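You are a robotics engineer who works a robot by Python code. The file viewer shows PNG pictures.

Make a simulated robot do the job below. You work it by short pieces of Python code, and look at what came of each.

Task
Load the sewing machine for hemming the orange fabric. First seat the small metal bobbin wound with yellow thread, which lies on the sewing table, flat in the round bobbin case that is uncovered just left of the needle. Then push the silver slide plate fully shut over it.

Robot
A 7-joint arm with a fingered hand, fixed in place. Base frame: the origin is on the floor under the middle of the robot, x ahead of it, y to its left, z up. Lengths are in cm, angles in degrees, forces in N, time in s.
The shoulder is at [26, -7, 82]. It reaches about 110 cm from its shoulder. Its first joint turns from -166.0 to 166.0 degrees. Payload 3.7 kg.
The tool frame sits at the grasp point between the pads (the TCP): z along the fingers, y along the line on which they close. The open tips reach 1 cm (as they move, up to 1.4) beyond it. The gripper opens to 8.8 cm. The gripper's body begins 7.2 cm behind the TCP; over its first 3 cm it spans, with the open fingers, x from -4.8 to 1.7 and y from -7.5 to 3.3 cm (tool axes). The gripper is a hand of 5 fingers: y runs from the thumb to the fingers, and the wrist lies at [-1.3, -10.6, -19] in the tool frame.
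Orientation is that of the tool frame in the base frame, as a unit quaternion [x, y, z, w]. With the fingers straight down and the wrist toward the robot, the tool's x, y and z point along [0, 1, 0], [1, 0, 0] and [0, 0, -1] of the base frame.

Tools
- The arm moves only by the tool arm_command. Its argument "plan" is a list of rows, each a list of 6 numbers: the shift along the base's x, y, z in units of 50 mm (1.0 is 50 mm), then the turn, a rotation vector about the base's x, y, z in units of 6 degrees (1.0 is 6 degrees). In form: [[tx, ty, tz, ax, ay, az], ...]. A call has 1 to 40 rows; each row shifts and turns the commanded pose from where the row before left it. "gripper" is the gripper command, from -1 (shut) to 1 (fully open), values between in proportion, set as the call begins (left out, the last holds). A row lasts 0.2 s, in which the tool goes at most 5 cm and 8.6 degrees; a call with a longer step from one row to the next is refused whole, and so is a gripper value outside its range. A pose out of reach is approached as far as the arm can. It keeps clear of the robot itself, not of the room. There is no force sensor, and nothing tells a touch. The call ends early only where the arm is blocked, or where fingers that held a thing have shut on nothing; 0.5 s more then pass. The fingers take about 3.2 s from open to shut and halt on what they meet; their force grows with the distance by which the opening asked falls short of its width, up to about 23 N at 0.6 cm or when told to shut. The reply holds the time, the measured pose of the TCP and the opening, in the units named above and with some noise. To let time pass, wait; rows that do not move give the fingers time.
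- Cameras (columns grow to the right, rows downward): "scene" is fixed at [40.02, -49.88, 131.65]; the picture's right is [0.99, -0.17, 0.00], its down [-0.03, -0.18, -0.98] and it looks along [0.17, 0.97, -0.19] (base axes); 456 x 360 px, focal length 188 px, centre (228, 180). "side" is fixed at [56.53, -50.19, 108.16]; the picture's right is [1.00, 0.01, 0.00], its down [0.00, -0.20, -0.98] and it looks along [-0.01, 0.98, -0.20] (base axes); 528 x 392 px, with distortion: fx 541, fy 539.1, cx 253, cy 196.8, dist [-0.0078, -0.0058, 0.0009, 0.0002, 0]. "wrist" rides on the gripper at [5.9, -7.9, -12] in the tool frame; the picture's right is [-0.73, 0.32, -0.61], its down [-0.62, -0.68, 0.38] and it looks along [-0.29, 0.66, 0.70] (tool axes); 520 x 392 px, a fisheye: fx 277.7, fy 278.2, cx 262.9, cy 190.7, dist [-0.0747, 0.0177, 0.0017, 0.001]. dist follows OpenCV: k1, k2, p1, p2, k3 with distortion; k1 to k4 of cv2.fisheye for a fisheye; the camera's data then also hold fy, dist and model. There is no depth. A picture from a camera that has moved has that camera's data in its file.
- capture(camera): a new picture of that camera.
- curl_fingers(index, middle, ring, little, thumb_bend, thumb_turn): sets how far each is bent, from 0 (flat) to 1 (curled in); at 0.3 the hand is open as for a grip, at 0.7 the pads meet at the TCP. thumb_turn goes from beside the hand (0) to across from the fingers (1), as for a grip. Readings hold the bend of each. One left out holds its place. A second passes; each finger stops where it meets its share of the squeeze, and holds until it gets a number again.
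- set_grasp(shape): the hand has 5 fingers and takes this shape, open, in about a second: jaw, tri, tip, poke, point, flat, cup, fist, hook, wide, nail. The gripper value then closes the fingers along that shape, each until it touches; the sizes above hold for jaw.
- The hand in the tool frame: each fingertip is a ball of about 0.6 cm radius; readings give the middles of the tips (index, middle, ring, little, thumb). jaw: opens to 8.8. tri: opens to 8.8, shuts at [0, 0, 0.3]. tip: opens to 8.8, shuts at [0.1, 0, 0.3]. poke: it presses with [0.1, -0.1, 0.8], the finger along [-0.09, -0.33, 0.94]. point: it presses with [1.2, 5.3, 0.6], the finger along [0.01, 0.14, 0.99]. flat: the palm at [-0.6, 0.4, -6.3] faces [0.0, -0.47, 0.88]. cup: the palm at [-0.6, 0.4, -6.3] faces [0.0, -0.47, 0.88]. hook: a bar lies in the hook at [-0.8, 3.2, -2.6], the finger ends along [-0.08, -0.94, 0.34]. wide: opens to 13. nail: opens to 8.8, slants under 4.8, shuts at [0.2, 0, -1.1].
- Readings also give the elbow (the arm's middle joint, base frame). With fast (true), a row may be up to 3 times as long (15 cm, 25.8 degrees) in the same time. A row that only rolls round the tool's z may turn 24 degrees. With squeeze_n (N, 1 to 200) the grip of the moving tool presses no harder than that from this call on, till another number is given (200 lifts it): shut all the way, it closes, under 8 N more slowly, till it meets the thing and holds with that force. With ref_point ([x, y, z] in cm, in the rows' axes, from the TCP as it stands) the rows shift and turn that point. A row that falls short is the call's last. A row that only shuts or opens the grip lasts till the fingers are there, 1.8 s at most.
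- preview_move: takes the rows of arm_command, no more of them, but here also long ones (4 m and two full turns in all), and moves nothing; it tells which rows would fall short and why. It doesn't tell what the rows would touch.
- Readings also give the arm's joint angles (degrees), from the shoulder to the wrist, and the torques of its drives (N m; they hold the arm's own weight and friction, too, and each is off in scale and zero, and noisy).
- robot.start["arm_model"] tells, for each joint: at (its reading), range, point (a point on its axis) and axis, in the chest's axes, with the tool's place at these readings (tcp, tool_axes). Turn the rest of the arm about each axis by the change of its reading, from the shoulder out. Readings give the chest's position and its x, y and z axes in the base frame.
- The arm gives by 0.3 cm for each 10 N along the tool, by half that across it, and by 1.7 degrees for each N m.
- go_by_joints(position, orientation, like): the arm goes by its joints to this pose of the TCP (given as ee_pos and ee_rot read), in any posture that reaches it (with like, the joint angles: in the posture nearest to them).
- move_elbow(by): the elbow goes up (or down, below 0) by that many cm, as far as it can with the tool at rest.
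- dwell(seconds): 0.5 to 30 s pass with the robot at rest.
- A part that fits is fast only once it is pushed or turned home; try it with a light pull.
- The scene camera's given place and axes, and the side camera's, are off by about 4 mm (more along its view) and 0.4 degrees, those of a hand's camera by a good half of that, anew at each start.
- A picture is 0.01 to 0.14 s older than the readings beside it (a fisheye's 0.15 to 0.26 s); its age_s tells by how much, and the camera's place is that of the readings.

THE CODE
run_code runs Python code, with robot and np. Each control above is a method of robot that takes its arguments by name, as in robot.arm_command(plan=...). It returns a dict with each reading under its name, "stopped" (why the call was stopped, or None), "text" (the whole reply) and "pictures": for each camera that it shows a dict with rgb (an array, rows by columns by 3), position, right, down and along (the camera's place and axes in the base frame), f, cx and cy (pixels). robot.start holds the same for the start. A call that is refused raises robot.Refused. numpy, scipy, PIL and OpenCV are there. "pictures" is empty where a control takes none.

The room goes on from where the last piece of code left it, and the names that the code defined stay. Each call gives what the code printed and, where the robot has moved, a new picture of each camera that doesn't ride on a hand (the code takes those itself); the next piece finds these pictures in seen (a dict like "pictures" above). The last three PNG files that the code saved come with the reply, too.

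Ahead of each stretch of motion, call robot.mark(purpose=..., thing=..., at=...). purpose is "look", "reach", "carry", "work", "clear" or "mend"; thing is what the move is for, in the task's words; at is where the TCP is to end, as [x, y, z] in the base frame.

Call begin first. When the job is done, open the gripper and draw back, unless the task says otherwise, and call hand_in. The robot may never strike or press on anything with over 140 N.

Request:
begin()

```text
The code runs in /workdir/runs/start0.
time: 0.0
ee_pos: [37.23, 52.9, 98.36]
ee_rot: [0.707, 0.707, 0.0, 0.0]
width: 8.78
shape: jaw
bend: [0.3, 0.3, 0.3, 0.3, 0.3, 0.97]
fingertips: [[0.47, 4.89, 0.24], [-0.89, 4.95, 0.42], [-2.26, 5.0, -0.05], [-3.57, 4.73, -1.65], [0.0, -5.01, 0.08]]
joint angles: [-90.6, 17.3, -1.5, 89.4, -37.8, 76.1, 99.4]
joint torques: [-0.84, -22.98, -0.15, -10.19, -0.55, -0.05, 0.02]
elbow: [25.84, 10.82, 125.23]
chest position: [26.09, 0.03, 81.9]
chest axes: [[1.0, 0.0004, -0.0007], [-0.0004, 1.0, -0.0007], [0.0007, 0.0007, 1.0]]
at 0 s; pictures: scene, side
```

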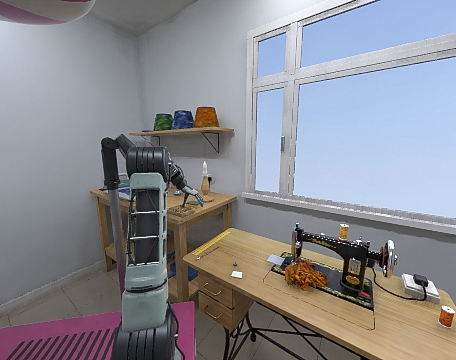

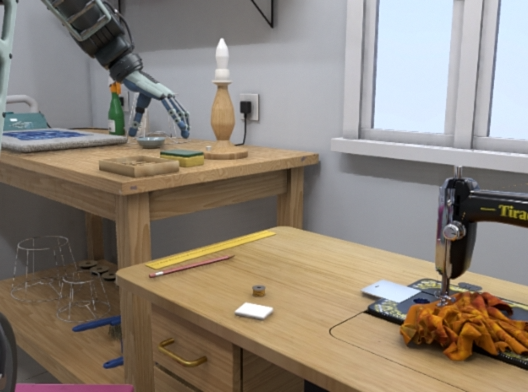

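```python
from PIL import Image
import cv2, json
print(robot.start.keys())
for k,v in robot.start.items():
    if k not in('pictures','text'): print(k,v)
P=robot.start['pictures']
for k,p in P.items():
    print(k,{a:b for a,b in p.items() if a!='rgb'})
def save(p,name,box=None,s=2):
    im=Image.fromarray(p['rgb'] if isinstance(p,dict) else p)
    if box: im=im.crop(box)
    im=im.resize((int(im.width*s),int(im.height*s)),Image.BICUBIC); im.save(name)
save(P['side'],'a.png',(220,230,528,392),4)
save(P['scene'],'b.png',(180,200,456,360),4.5)
w=robot.capture(camera='wrist'); print({a:b for a,b in w['pictures']['wrist'].items() if a!='rgb'})
save(w['pictures']['wrist'],'c.png')
```

```text
dict_keys(['stopped', 'text', 'time', 'ee_pos', 'ee_rot', 'width', 'shape', 'bend', 'fingertips', 'joint angles', 'joint torques', 'elbow', 'chest position', 'chest axes', 'pictures', 'arm_model'])
stopped None
time 0.0
ee_pos [37.23, 52.9, 98.36]
ee_rot [0.707, 0.707, 0.0, 0.0]
width 8.78
shape jaw
bend [0.3, 0.3, 0.3, 0.3, 0.3, 0.97]
fingertips [[0.47, 4.89, 0.24], [-0.89, 4.95, 0.42], [-2.26, 5.0, -0.05], [-3.57, 4.73, -1.65], [0.0, -5.01, 0.08]]
joint angles [-90.6, 17.3, -1.5, 89.4, -37.8, 76.1, 99.4]
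joint torques [-0.84, -22.98, -0.15, -10.19, -0.55, -0.05, 0.02]
elbow [25.84, 10.82, 125.23]
chest position [26.09, 0.03, 81.9]
chest axes [[1.0, 0.0004, -0.0007], [-0.0004, 1.0, -0.0007], [0.0007, 0.0007, 1.0]]
arm_model {'at': [-90.58, 17.25, -1.54, 89.44, -37.83, 76.13, 99.42], 'range': [[-164.0, 164.0], [-84.0, 118.0], [-147.0, 147.0], [2.0, 147.0], [-164.0, 164.0], [-115.0, 115.0], [-172.0, 172.0]], 'point': [[-0.05, -7.04, -15.95], [-0.06, -7.05, 0.05], [-0.11, -2.91, 13.41], [-0.16, 10.75, 43.36], [0.05, 24.62, 43.58], [0.54, 51.57, 35.52], [4.76, 51.57, 29.93]], 'axis': [[0.0007, 0.0007, -1.0], [-0.9999, -0.0102, -0.0007], [-0.0037, 0.2959, 0.9552], [-0.9998, 0.0154, -0.0087], [0.0173, 0.9579, -0.2865], [-0.7874, -0.1636, -0.5944], [0.6024, 0.0007, -0.7982]], 'slides': [False, False, False, False, False, False, False], 'tcp': [11.14, 52.84, 16.55], 'tool_axes': [[-0.0003, 1.0, 0.0007], [1.0, 0.0003, 0.0008], [0.0008, 0.0007, -1.0]]}
scene {'position': array([ 40.02, -49.88, 131.65]), 'right': array([ 0.9854, -0.1701,  0.    ]), 'down': array([-0.0316, -0.1829, -0.9826]), 'along': array([ 0.1671,  0.9683, -0.1856]), 'f': 188.3, 'cx': 228.0, 'cy': 180.0, 'age_s': 0.102}
wrist {'position': array([ 29.22,  58.99, 110.33]), 'right': array([ 0.3232, -0.7251,  0.6081]), 'down': array([-0.6815, -0.6242, -0.3822]), 'along': array([ 0.6566, -0.2909, -0.6959]), 'f': 277.7, 'cx': 262.9, 'cy': 190.7, 'fy': 278.2, 'dist': array([-0.0747,  0.0177,  0.0017,  0.001 ]), 'model': 'fisheye', 'age_s': 0.249}
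side {'position': array([ 56.53, -50.19, 108.16]), 'right': array([1.   , 0.009, 0.   ]), 'down': array([ 0.0018, -0.2046, -0.9788]), 'along': array([-0.0088,  0.9788, -0.2046]), 'f': 541.0, 'cx': 253.0, 'cy': 196.8, 'fy': 539.1, 'dist': array([-0.0078, -0.0058,  0.0009,  0.0002,  0.    ]), 'model': 'radial', 'age_s': 0.087}
{'position': array([ 29.22,  58.99, 110.33]), 'right': array([ 0.3232, -0.7251,  0.6081]), 'down': array([-0.6815, -0.6242, -0.3822]), 'along': array([ 0.6566, -0.2909, -0.6959]), 'f': 277.7, 'cx': 262.9, 'cy': 190.7, 'fy': 278.2, 'dist': array([-0.0747,  0.0177,  0.0017,  0.001 ]), 'model': 'fisheye', 'age_s': 0.249}
at 0 s; pictures: a.png, b.png, c.png
```

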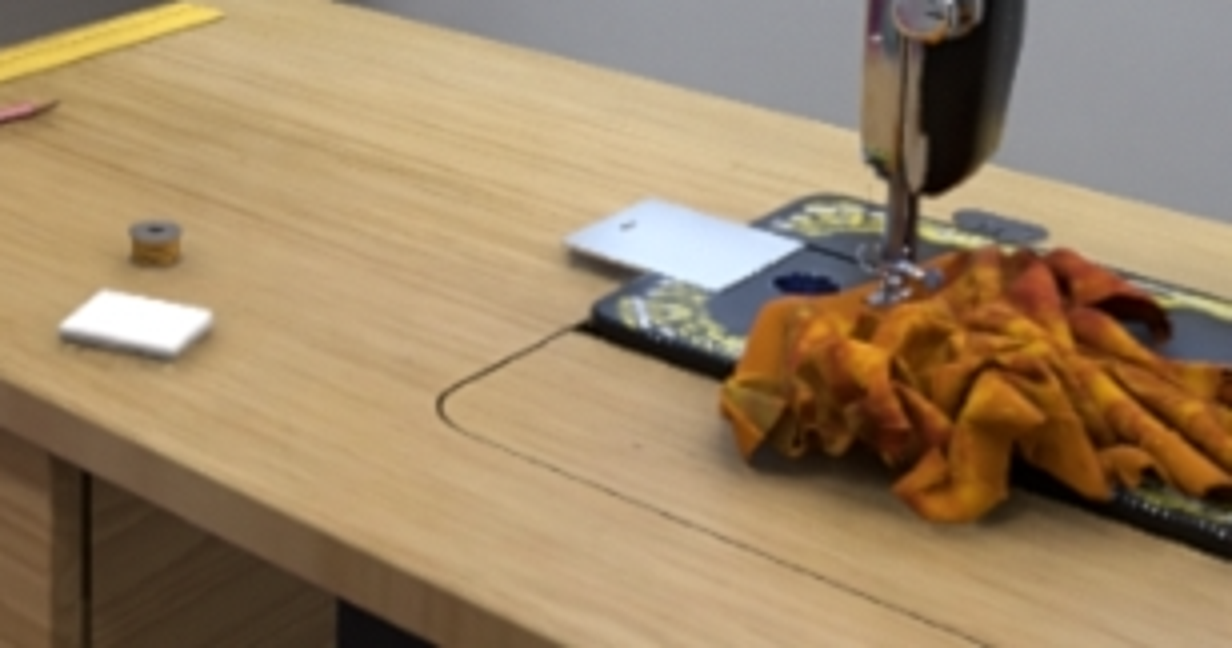

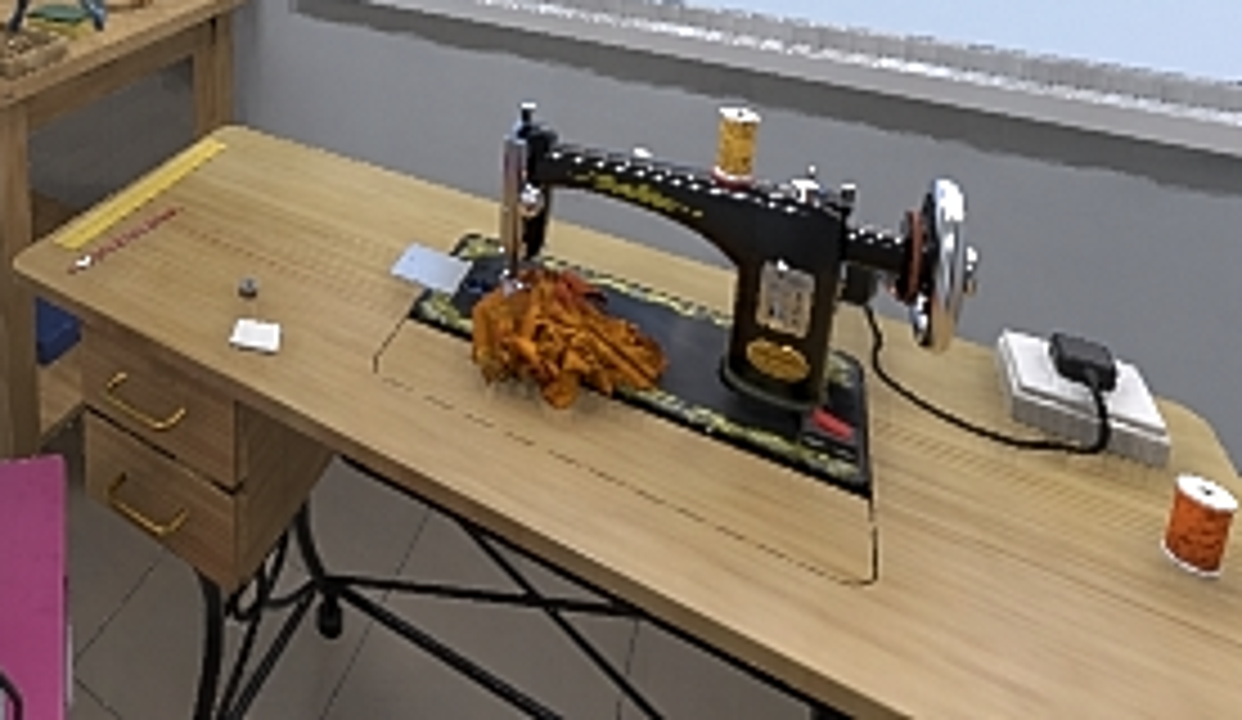

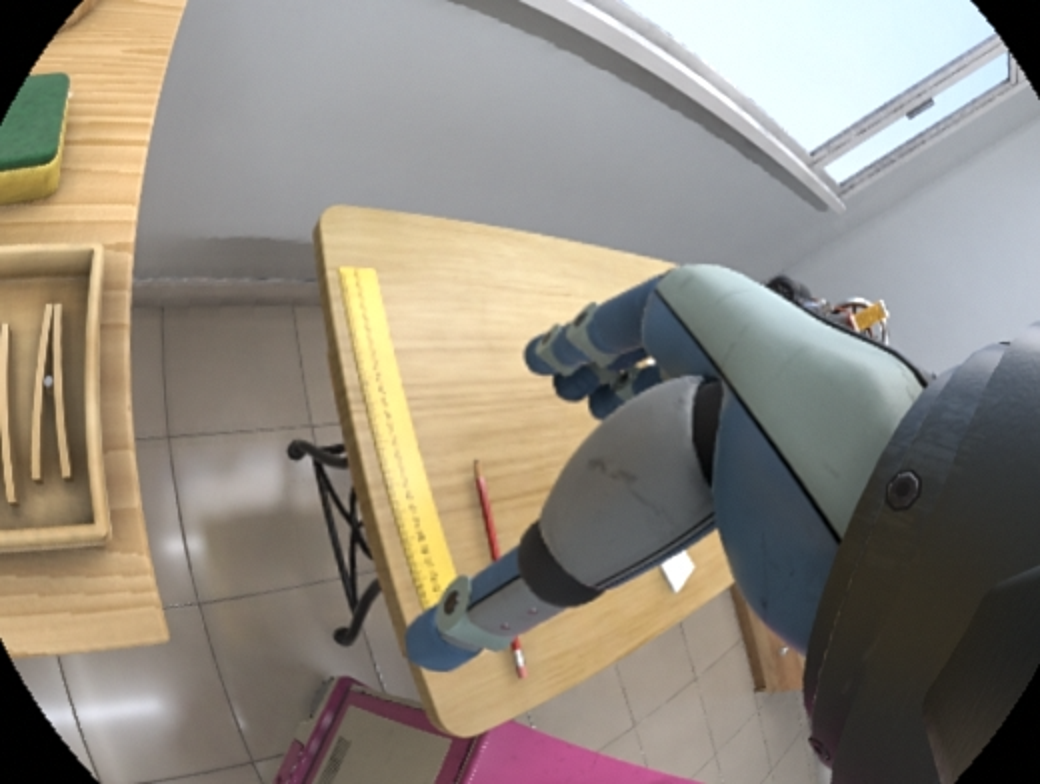

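```python
from scipy.spatial.transform import Rotation as Rot
from scipy.optimize import least_squares
def cap(c,n=1):
    ps=[robot.capture(camera=c)['pictures'][c] for i in range(n)]
    p=dict(ps[-1]); p['rgb']=np.clip(np.mean([q['rgb'].astype(float) for q in ps],0)+.5,0,255).astype(np.uint8)
    for k in('position','right','down','along'): p[k]=np.mean([q[k] for q in ps],0)
    return p
def Kd(p): return np.array([[p['f'],0,p['cx']],[0,p.get('fy',p['f']),p['cy']],[0,0,1.]])
def Rc(p): return np.array([p['right'],p['down'],p['along']]).T
def ray(p,uv):
    uv=np.array(uv,float).reshape(1,1,2)
    if p.get('model')=='fisheye': n=cv2.fisheye.undistortPoints(uv,Kd(p),np.array(p['dist'])).ravel()
    else: n=cv2.undistortPoints(uv,Kd(p),np.array(p.get('dist',np.zeros(5)))).ravel()
    d=Rc(p)@np.array([n[0],n[1],1]); return d/np.linalg.norm(d)
def proj(p,X):
    X=np.array(X,float).reshape(-1,3); c=(X-p['position'])@np.linalg.inv(Rc(p)).T
    if p.get('model')=='fisheye': return cv2.fisheye.projectPoints(c.reshape(-1,1,3),np.zeros(3),np.zeros(3),Kd(p),np.array(p['dist']))[0].reshape(-1,2)
    return cv2.projectPoints(c,np.zeros(3),np.zeros(3),Kd(p),np.array(p.get('dist',np.zeros(5))))[0].reshape(-1,2)
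def onz(p,uv,z):
    d=ray(p,uv); return p['position']+d*(z-p['position'][2])/d[2]
def tri(*obs):
    A=np.zeros((3,3));b=np.zeros(3)
    for p,uv in obs:
        d=ray(p,uv);M=np.eye(3)-np.outer(d,d);A+=M;b+=M@p['position']
    X=np.linalg.solve(A,b)
    return X.round(2),[ (proj(p,X)[0]-uv).round(1) for p,uv in obs]
from PIL import ImageDraw
def zoom(p,name,box,s,grid=10,pts=None,gain=1):
    a=p['rgb']
    if gain!=1: a=(255*(a/255.)**(1/gain)).astype(np.uint8)
    im=Image.fromarray(a).crop(box); im=im.resize((im.width*s,im.height*s),Image.BICUBIC); d=ImageDraw.Draw(im)
    for x in range(box[0],box[2]):
        if x%grid==0: X=(x-box[0]+.5)*s; d.line([X,0,X,8],fill='red'); d.text((X+2,8),str(x),fill='red')
    for y in range(box[1],box[3]):
        if y%grid==0: Y=(y-box[1]+.5)*s; d.line([0,Y,8,Y],fill='red'); d.text((10,Y-5),str(y),fill='red')
    if pts is not None:
        for u,v in pts:
            X=(u-box[0]+.5)*s;Y=(v-box[1]+.5)*s; d.ellipse([X-1.5,Y-1.5,X+1.5,Y+1.5],fill='lime')
    im.save(name)
S0=cap('side',12);C0=cap('scene',12);W0=cap('wrist',6)
zoom(S0,'a.png',(350,255,470,335),10)
zoom(S0,'b.png',(220,270,300,330),14)
zoom(C0,'c.png',(220,230,320,295),12)
print(robot.capture(camera='side')['text'])
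```

```text
taken
at 0 s; pictures: a.png, b.png, c.png
```

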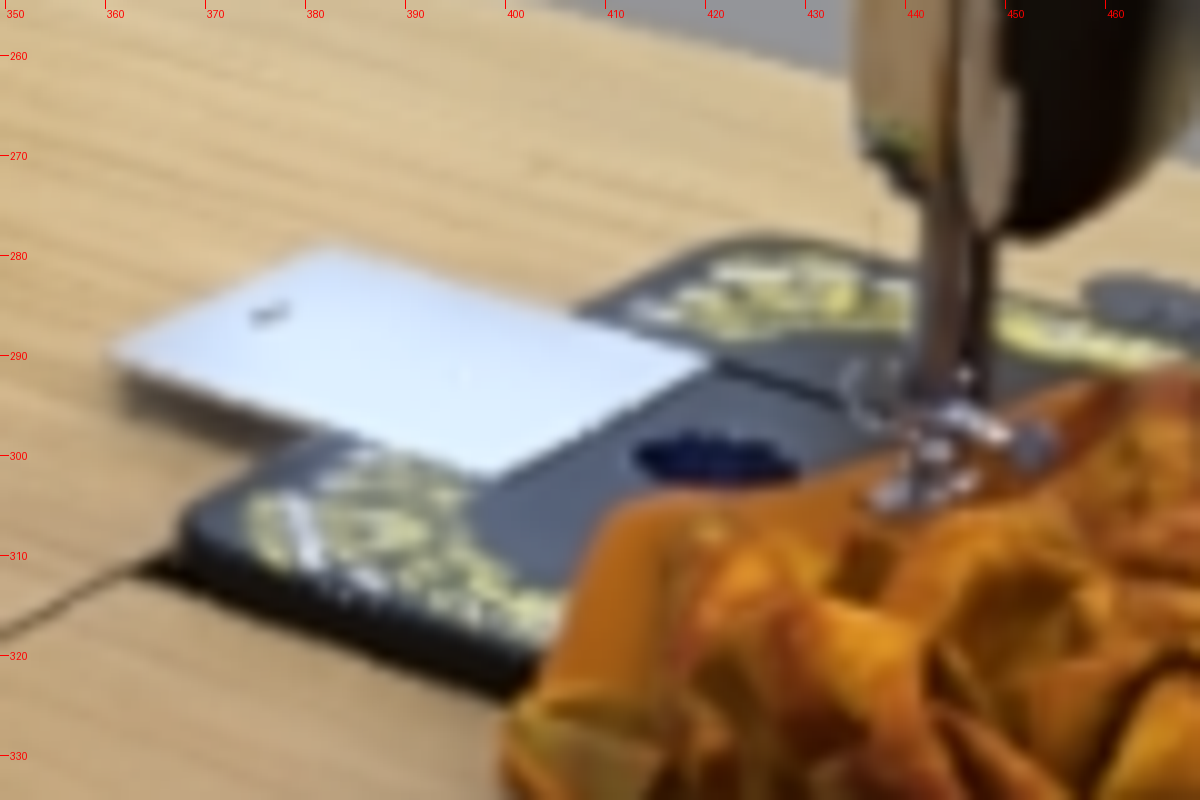

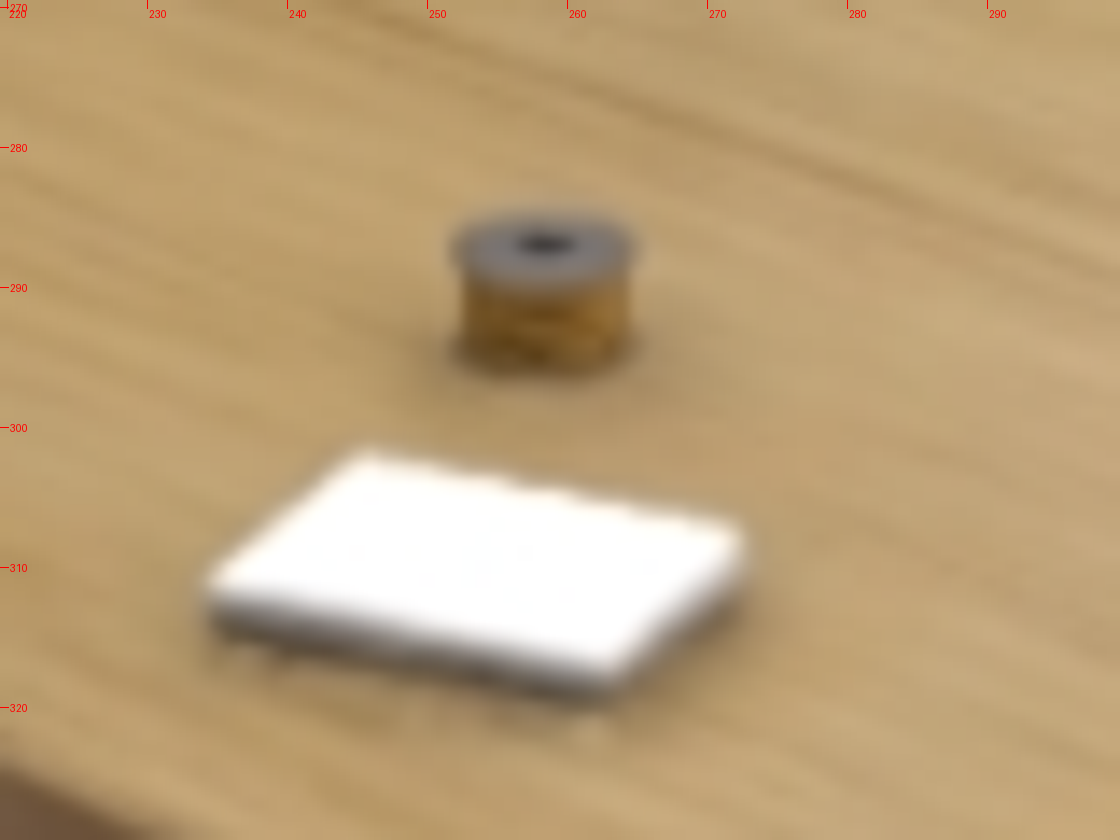

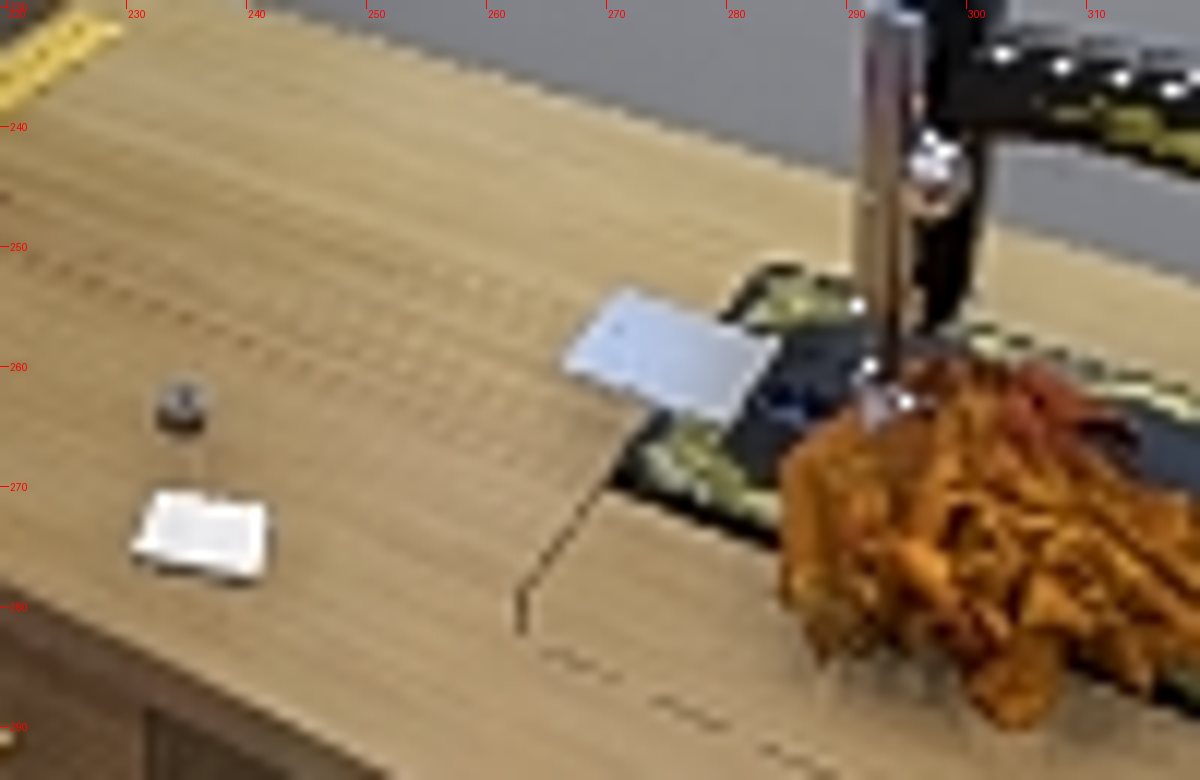

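```python
print('bob',tri((S0,(258.4,287.2)),(C0,(234.7,262.7))))
for n,a,b in [('chalk',(234,311.3),(230.6,275.3)),('chalk',(245.3,301.6),(232.8,270.4)),('chalk',(272.8,307.2),(241.7,271.6)),('chalk',(263.3,317.5),(241.2,277.4)),
 ('plate',(360,290),(266.2,259.8)),('plate',(382,278.7),(271.5,253.3)),('plate',(421,290.2),(284.6,257.8)),('plate',(398.5,302.5),(280,264.8)),('case',(421,300.6),(285.5,263.3))]:
    print(n,tri((S0,a),(C0,b)))
zoom(S0,'a.png',(110,215,290,295),7)
zoom(W0,'b.png',(150,95,370,375),4)
zoom(C0,'c.png',(175,220,255,280),12)
```

```text
bob (array([56.54, 27.01, 77.94]), [array([-0.7,  0.5]), array([ 0.2, -0.2])])
chalk (array([53.21, 19.77, 77.25]), [array([-0.4,  0.3]), array([ 0.1, -0.1])])
chalk (array([54.68, 22.25, 77.62]), [array([-0.7,  0.5]), array([ 0.2, -0.2])])
chalk (array([58.56, 21.63, 77.03]), [array([-0.9,  0.7]), array([ 0.3, -0.3])])
chalk (array([57.27, 17.6 , 77.35]), [array([-0.3,  0.2]), array([ 0.1, -0.1])])
plate (array([71.96, 27.28, 77.47]), [array([-0.6,  0.4]), array([ 0.2, -0.1])])
plate (array([76.29, 31.46, 77.79]), [array([-0.,  0.]), array([ 0., -0.])])
plate (array([81.17, 27.  , 77.62]), [array([-0.1,  0.1]), array([ 0., -0.])])
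plate (array([76.6 , 22.31, 77.61]), [array([-0.1,  0. ]), array([ 0., -0.])])
case (array([79.97, 23.35, 77.38]), [array([-1.1,  0.7]), array([ 0.3, -0.2])])
at 0 s; pictures: a.png, b.png, c.png
```

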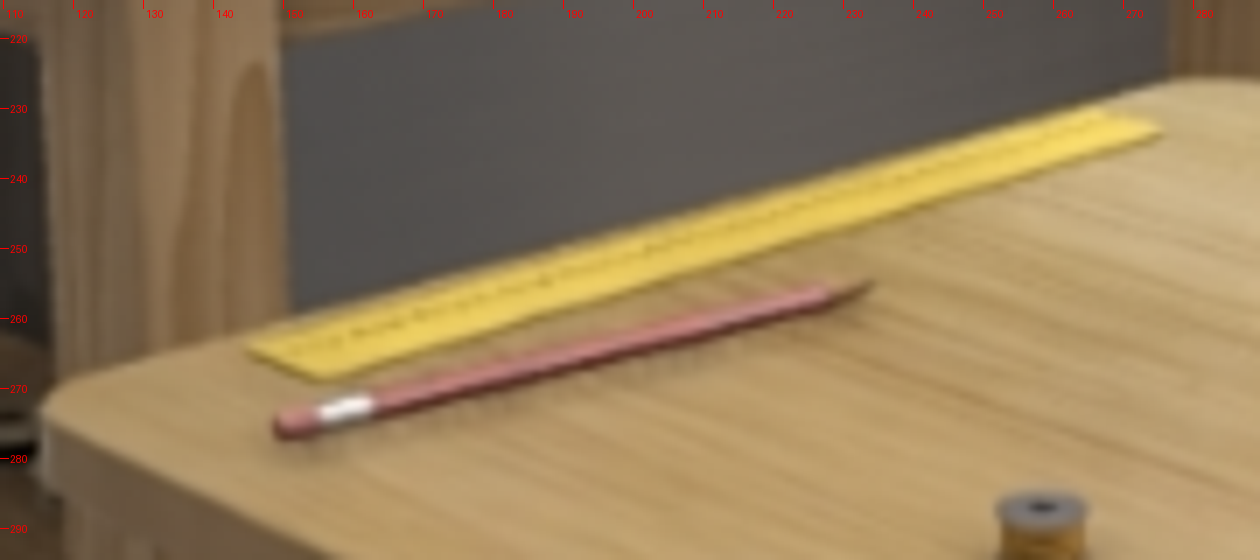

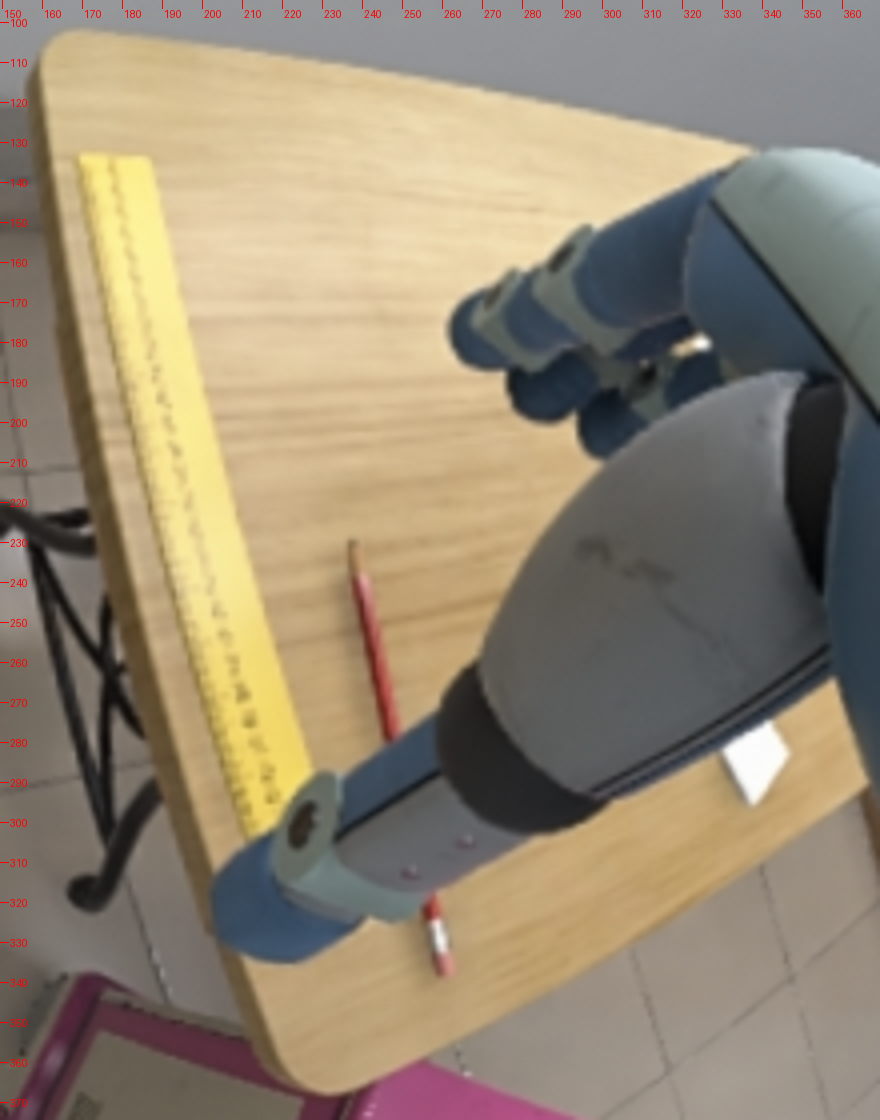

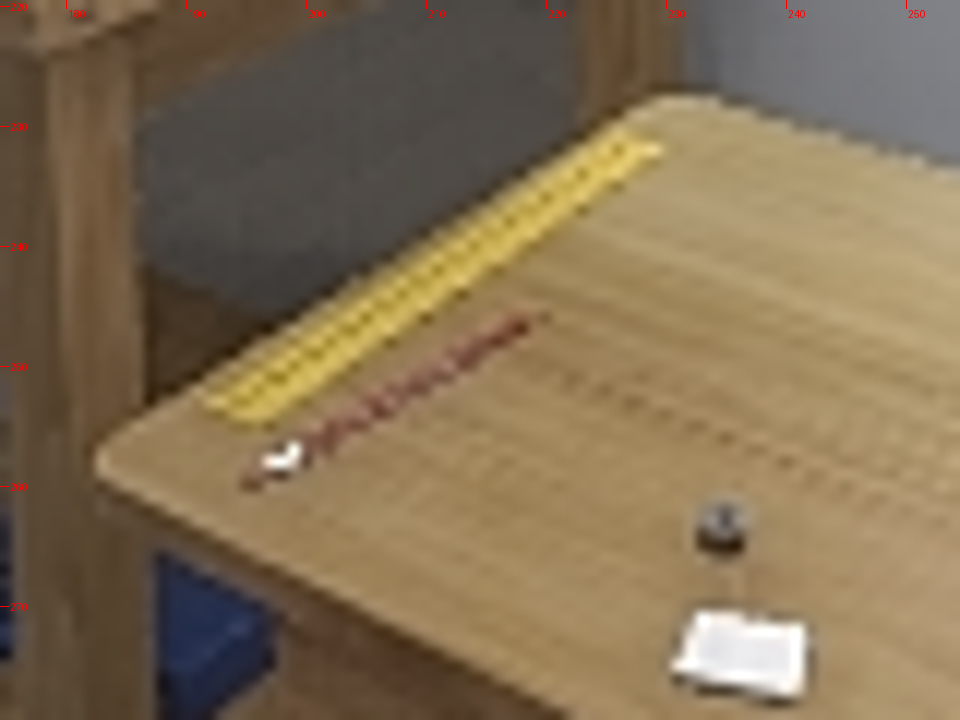

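```python
LM={'rul1':[(S0,(265.5,229.8)),(C0,(226,230.5)),(W0,(169,133))],
'rul2':[(S0,(275.8,233.2)),(C0,(229.9,231.8)),(W0,(187,133.8))],
'pentip':[(S0,(234.3,254.9)),(C0,(220,245.6)),(W0,(237.3,229.3))],
'ferr':[(S0,(158.8,272.8)),(C0,(198,257.7)),(W0,(258.9,328.6))],
'ch1':[(S0,(234,311.3)),(C0,(230.6,275.3)),(W0,(337.7,295.8))],
'ch4':[(S0,(263.3,317.5)),(C0,(241.2,277.4)),(W0,(347,283))]}
for k,v in LM.items(): print(k,tri(*v), tri(v[0],v[2]))
for z in (77,77.5):
  print(z,[onz(S0,u,z).round(2) for u in [(360,290),(382,278.7),(421,290.2),(398.5,302.5),(421,300.6),(258.4,287.2)]])
R0=Rot.from_quat(robot.start['ee_rot']); tips=R0.apply(robot.start['fingertips'])+robot.start['ee_pos']
zoom(S0,'a.png',(90,40,210,150),8,pts=proj(S0,tips))
zoom(W0,'b.png',(150,95,370,375),4,pts=proj(W0,tips))
zoom(S0,'c.png',(350,150,528,370),5,gain=1.4)
```

```text
rul1 (array([58.03, 63.54, 76.52]), [array([-0.9,  2.3]), array([-0.4, -0.2]), array([ 2.1, -2.7])]) (array([57.85, 63.57, 76.68]), [array([-1.7,  1.5]), array([ 1.7, -2.8])])
rul2 (array([60.25, 61.23, 76.51]), [array([-0.7,  1.9]), array([-0.3, -0.2]), array([ 1.6, -2. ])]) (array([60.11, 61.27, 76.63]), [array([-1.3,  1.3]), array([ 1.3, -2.1])])
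pentip (array([51.93, 45.88, 76.52]), [array([-1.4,  2.5]), array([-0.2, -0.5]), array([ 1.4, -2. ])]) (array([51.83, 46.04, 76.73]), [array([-1.9,  1.2]), array([ 1.2, -2.4])])
ferr (array([39.65, 36.06, 76.69]), [array([-1.5,  1.8]), array([-0.2, -0.5]), array([ 0.9, -1.9])]) (array([39.56, 36.26, 76.87]), [array([-1.8,  0.4]), array([ 0.5, -1.9])])
ch1 (array([53.11, 20.63, 76.64]), [array([-0.9,  1.9]), array([-0.5, -0.2]), array([ 0.9, -1.6])]) (array([52.96, 20.81, 76.7 ]), [array([-1.9,  0.9]), array([ 0.5, -1.3])])
ch4 (array([57.21, 18.52, 76.66]), [array([-0.7,  2.1]), array([-0.6, -0.1]), array([ 1. , -1.6])]) (array([57.04, 18.7 , 76.71]), [array([-2. ,  1.2]), array([ 0.6, -1.4])])
77 [array([72.31, 28.61, 77.  ]), array([76.81, 33.59, 77.  ]), array([81.7, 28.6, 77. ]), array([77.01, 23.77, 77.  ]), array([80.49, 24.5 , 77.  ]), array([56.65, 29.64, 77.  ])]
77.5 [array([72.06, 27.34, 77.5 ]), array([76.49, 32.25, 77.5 ]), array([81.29, 27.34, 77.5 ]), array([76.68, 22.58, 77.5 ]), array([80.11, 23.3 , 77.5 ]), array([56.65, 28.36, 77.5 ])]
at 0 s; pictures: a.png, b.png, c.png
```

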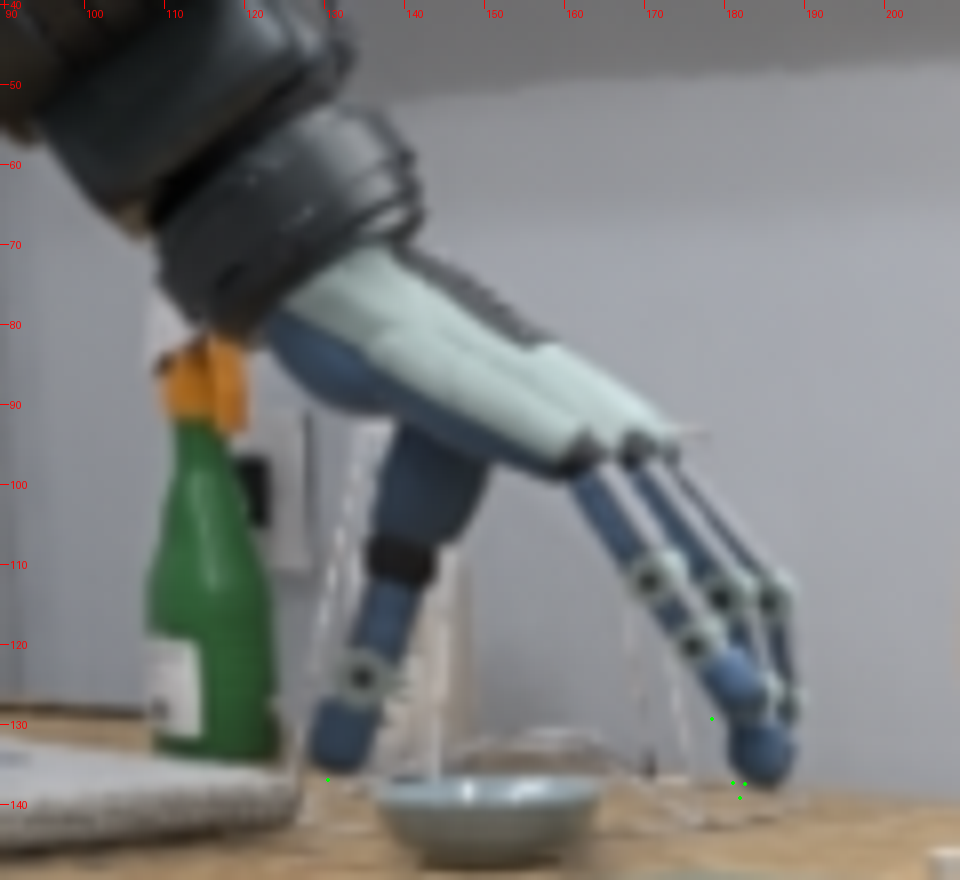

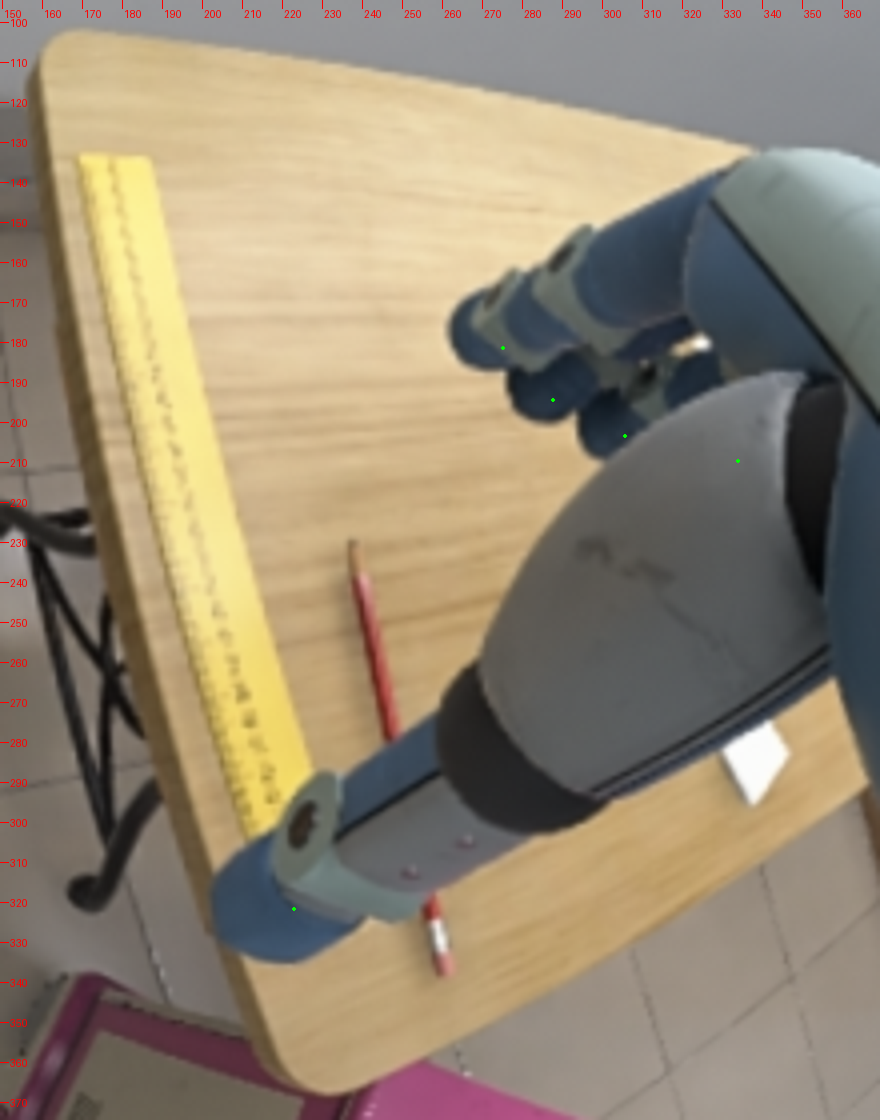

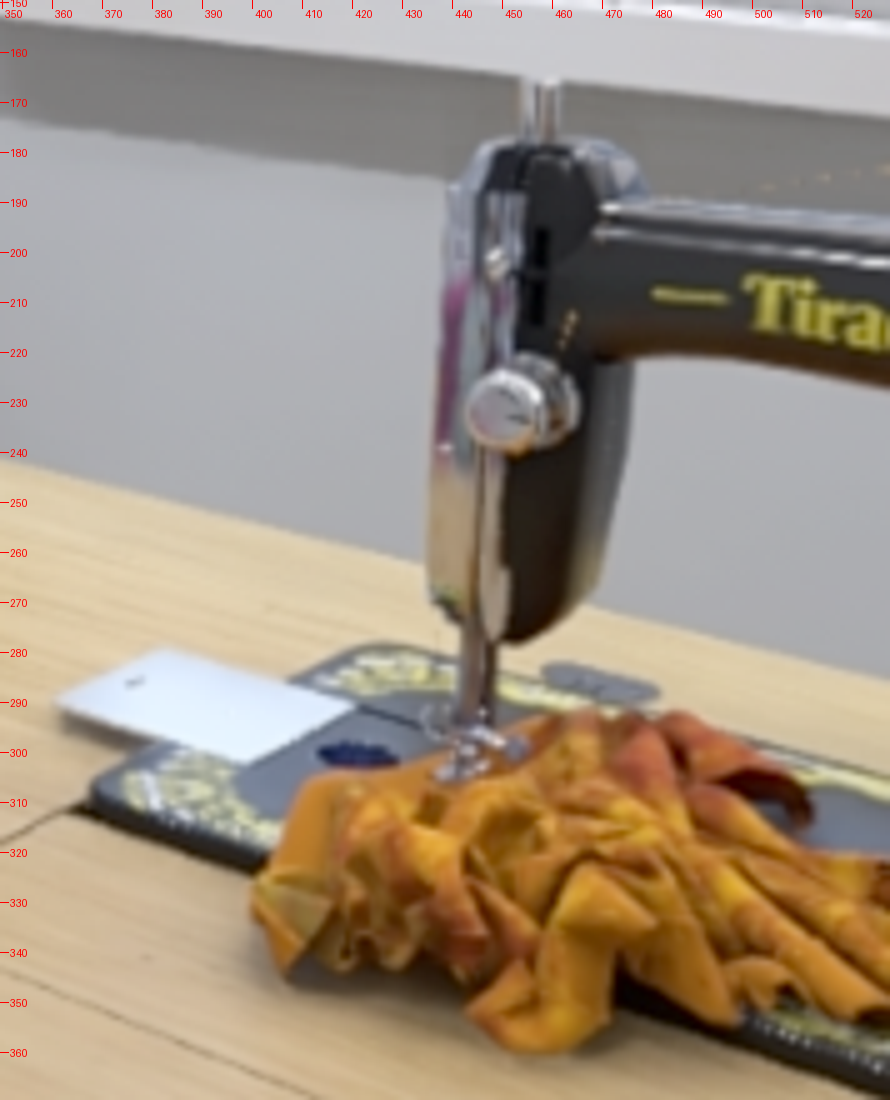

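```python
robot.mark(purpose='reach',thing='small metal bobbin wound with yellow thread',at=[56.6,28.3,77.5])
r=robot.set_grasp(shape='tip'); print(r['text'])
last=r
S1=cap('side',6);W1=cap('wrist',4)
def tipsW(r): return Rot.from_quat(r['ee_rot']).apply(r['fingertips'])+r['ee_pos']
zoom(S1,'a.png',(90,40,210,150),8,pts=proj(S1,tipsW(r)))
zoom(W1,'b.png',(150,95,370,375),4,pts=proj(W1,tipsW(r)))
def ori(yaw,tilt=0,pitch=0):
    # yaw about base z from the start; tilt about tool y (+: hand leans to tool -x); pitch about tool x
    return Rot.from_euler('z',yaw,degrees=True)*Rot.from_quat([1,1,0,0])*Rot.from_euler('y',tilt,degrees=True)*Rot.from_euler('x',pitch,degrees=True)
def rows(p0,Ra,p1,Rb,n):
    d=(np.array(p1)-p0)/5/n; a=np.degrees((Rb*Ra.inv()).as_rotvec())/6/n
    return [list(map(float,np.r_[d,a]))]*n
print(ori(-90,20).as_matrix().round(2))
for yaw,t in [(-75,20),(-90,20),(-105,20),(-120,15),(-135,0),(-135,15)]:
    Rb=ori(yaw,t)
    pl=rows(r['ee_pos'],R0,[56.6,28.3,85],Rb,16)+rows([56.6,28.3,85],Rb,[56.6,28.3,77.5],Rb,3)+rows([56.6,28.3,77.5],Rb,[80,23.4,79],Rb,8)
    print(yaw,t,robot.preview_move(plan=pl)['text'])
```

```text
time: 0.9
ee_pos: [37.2, 52.86, 98.37]
ee_rot: [0.707, 0.707, -0.001, 0.0]
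width: 8.82
shape: tip
bend: [0.31, 0.9, 0.92, 0.92, 0.33, 0.97]
fingertips: [[0.09, 4.94, 0.24], [-0.66, -0.38, -3.46], [-2.11, -0.78, -4.16], [-3.11, -0.75, -4.72], [0.0, -5.01, 0.08]]
joint angles: [-90.6, 17.2, -1.5, 89.4, -37.8, 76.2, 99.4]
joint torques: [-0.65, -22.79, 0.04, -10.26, -0.49, -0.11, 0.01]
elbow: [25.84, 10.82, 125.23]
chest position: [26.09, 0.02, 81.9]
chest axes: [[1.0, 0.0, -0.0007], [0.0, 1.0, -0.0007], [0.0007, 0.0007, 1.0]]
[[ 0.94  0.    0.34]
 [ 0.   -1.    0.  ]
 [ 0.34  0.   -0.94]]
-75 20 every row is in reach
fingertips at the last pose, as now bent (base frame): [[81.4, 18.9, 78.9], [78.1, 23.4, 82.1], [76.5, 23.3, 82.3], [75.4, 23.1, 82.4], [78.7, 28.4, 78.9]]
-90 20 every row is in reach
fingertips at the last pose, as now bent (base frame): [[80.1, 18.6, 78.9], [78.1, 23.8, 82.1], [76.5, 24.2, 82.3], [75.4, 24.3, 82.4], [80.0, 28.5, 78.9]]
-105 20 every row is in reach
fingertips at the last pose, as now bent (base frame): [[78.8, 18.8, 78.9], [78.2, 24.3, 82.1], [76.8, 25.1, 82.3], [75.8, 25.5, 82.4], [81.3, 28.4, 78.9]]
-120 15 every row is in reach
fingertips at the last pose, as now bent (base frame): [[77.6, 19.2, 78.9], [78.7, 24.6, 82.2], [77.6, 25.7, 82.5], [76.7, 26.3, 82.8], [82.5, 27.9, 78.9]]
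-135 0 every row is in reach
fingertips at the last pose, as now bent (base frame): [[76.5, 20.0, 78.8], [79.7, 24.3, 82.5], [78.9, 25.5, 83.2], [78.3, 26.3, 83.7], [83.5, 27.1, 78.9]]
-135 15 every row is in reach
fingertips at the last pose, as now bent (base frame): [[76.6, 20.0, 78.9], [79.0, 24.9, 82.2], [78.2, 26.2, 82.5], [77.5, 27.1, 82.8], [83.5, 27.1, 78.9]]
at 1 s; pictures: scene, side, a.png, b.png
```

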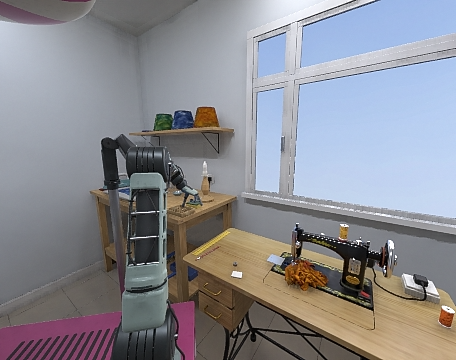

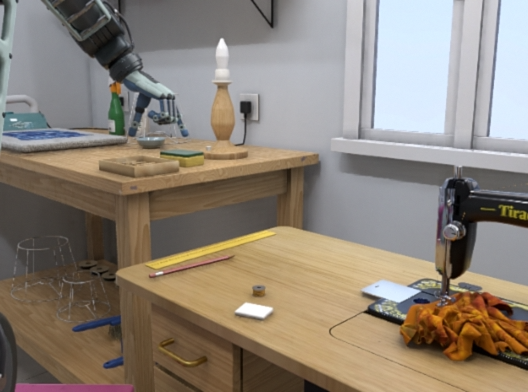

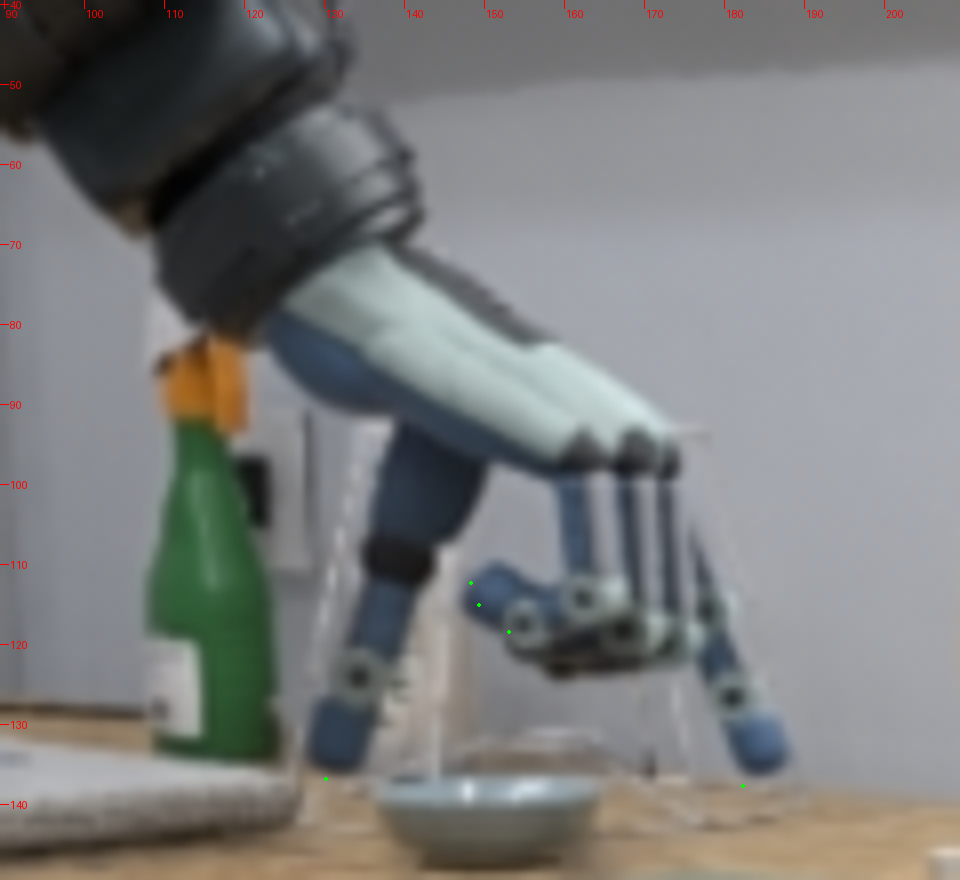

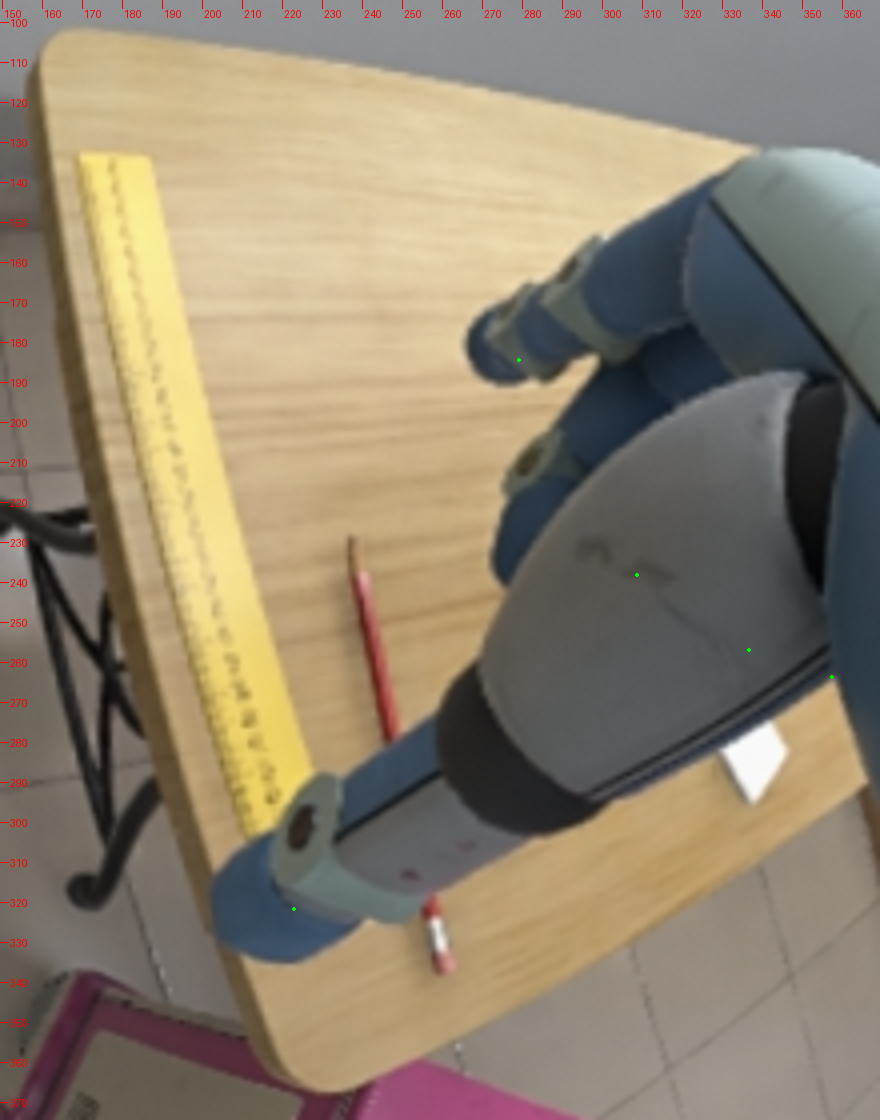

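```python
cmdP=np.array([37.22,52.88,98.36]); cmdR=Rot.from_quat([1,1,0,0])
def path(wps):
    pl=[];p,Ra=cmdP,cmdR
    for q,Rb,n in wps:
        if Rb is None: Rb=Ra
        pl+=rows(p,Ra,q,Rb,n);p,Ra=np.array(q,float),Rb
    return pl,p,Ra
def go(wps,**kw):
    global cmdP,cmdR,last
    pl,p,Ra=path(wps)
    r=robot.arm_command(plan=pl,**kw); cmdP,cmdR=p,Ra; last=r
    print('stopped',r['stopped'],'t',r['time'],'pos',r['ee_pos'],'err',(np.array(r['ee_pos'])-p).round(2),'roterr',np.degrees((Rot.from_quat(r['ee_rot'])*Ra.inv()).as_rotvec()).round(2),'w',r['width'])
    print(' tips',r['fingertips'][0],r['fingertips'][4],'q',r['joint angles'],'tq',r['joint torques'])
    return r
RG=ori(-110,17)
r=go([([54.5,31,87],RG,15)],gripper=-0.18)
r2=r;S2=cap('side',6);W2=cap('wrist',6);C2=cap('scene',6)
save(W2,'a.png',s=2.5)
zoom(S2,'b.png',(170,130,330,330),5,pts=proj(S2,tipsW(r)))
```

```text
stopped None t 5.0 pos [54.48, 31.13, 86.9] err [-0.02  0.13 -0.1 ] roterr [0.21 0.28 0.23] w 3.63
 tips [0.03, 2.41, 0.3] [0.0, -2.55, 0.17] q [-90.3, 22.9, -34.8, 104.2, -10.2, 89.6, 172.4] tq [-0.84, -21.75, -2.31, -8.23, -0.39, 0.39, 0.06]
at 5 s; pictures: scene, side, a.png, b.png
```

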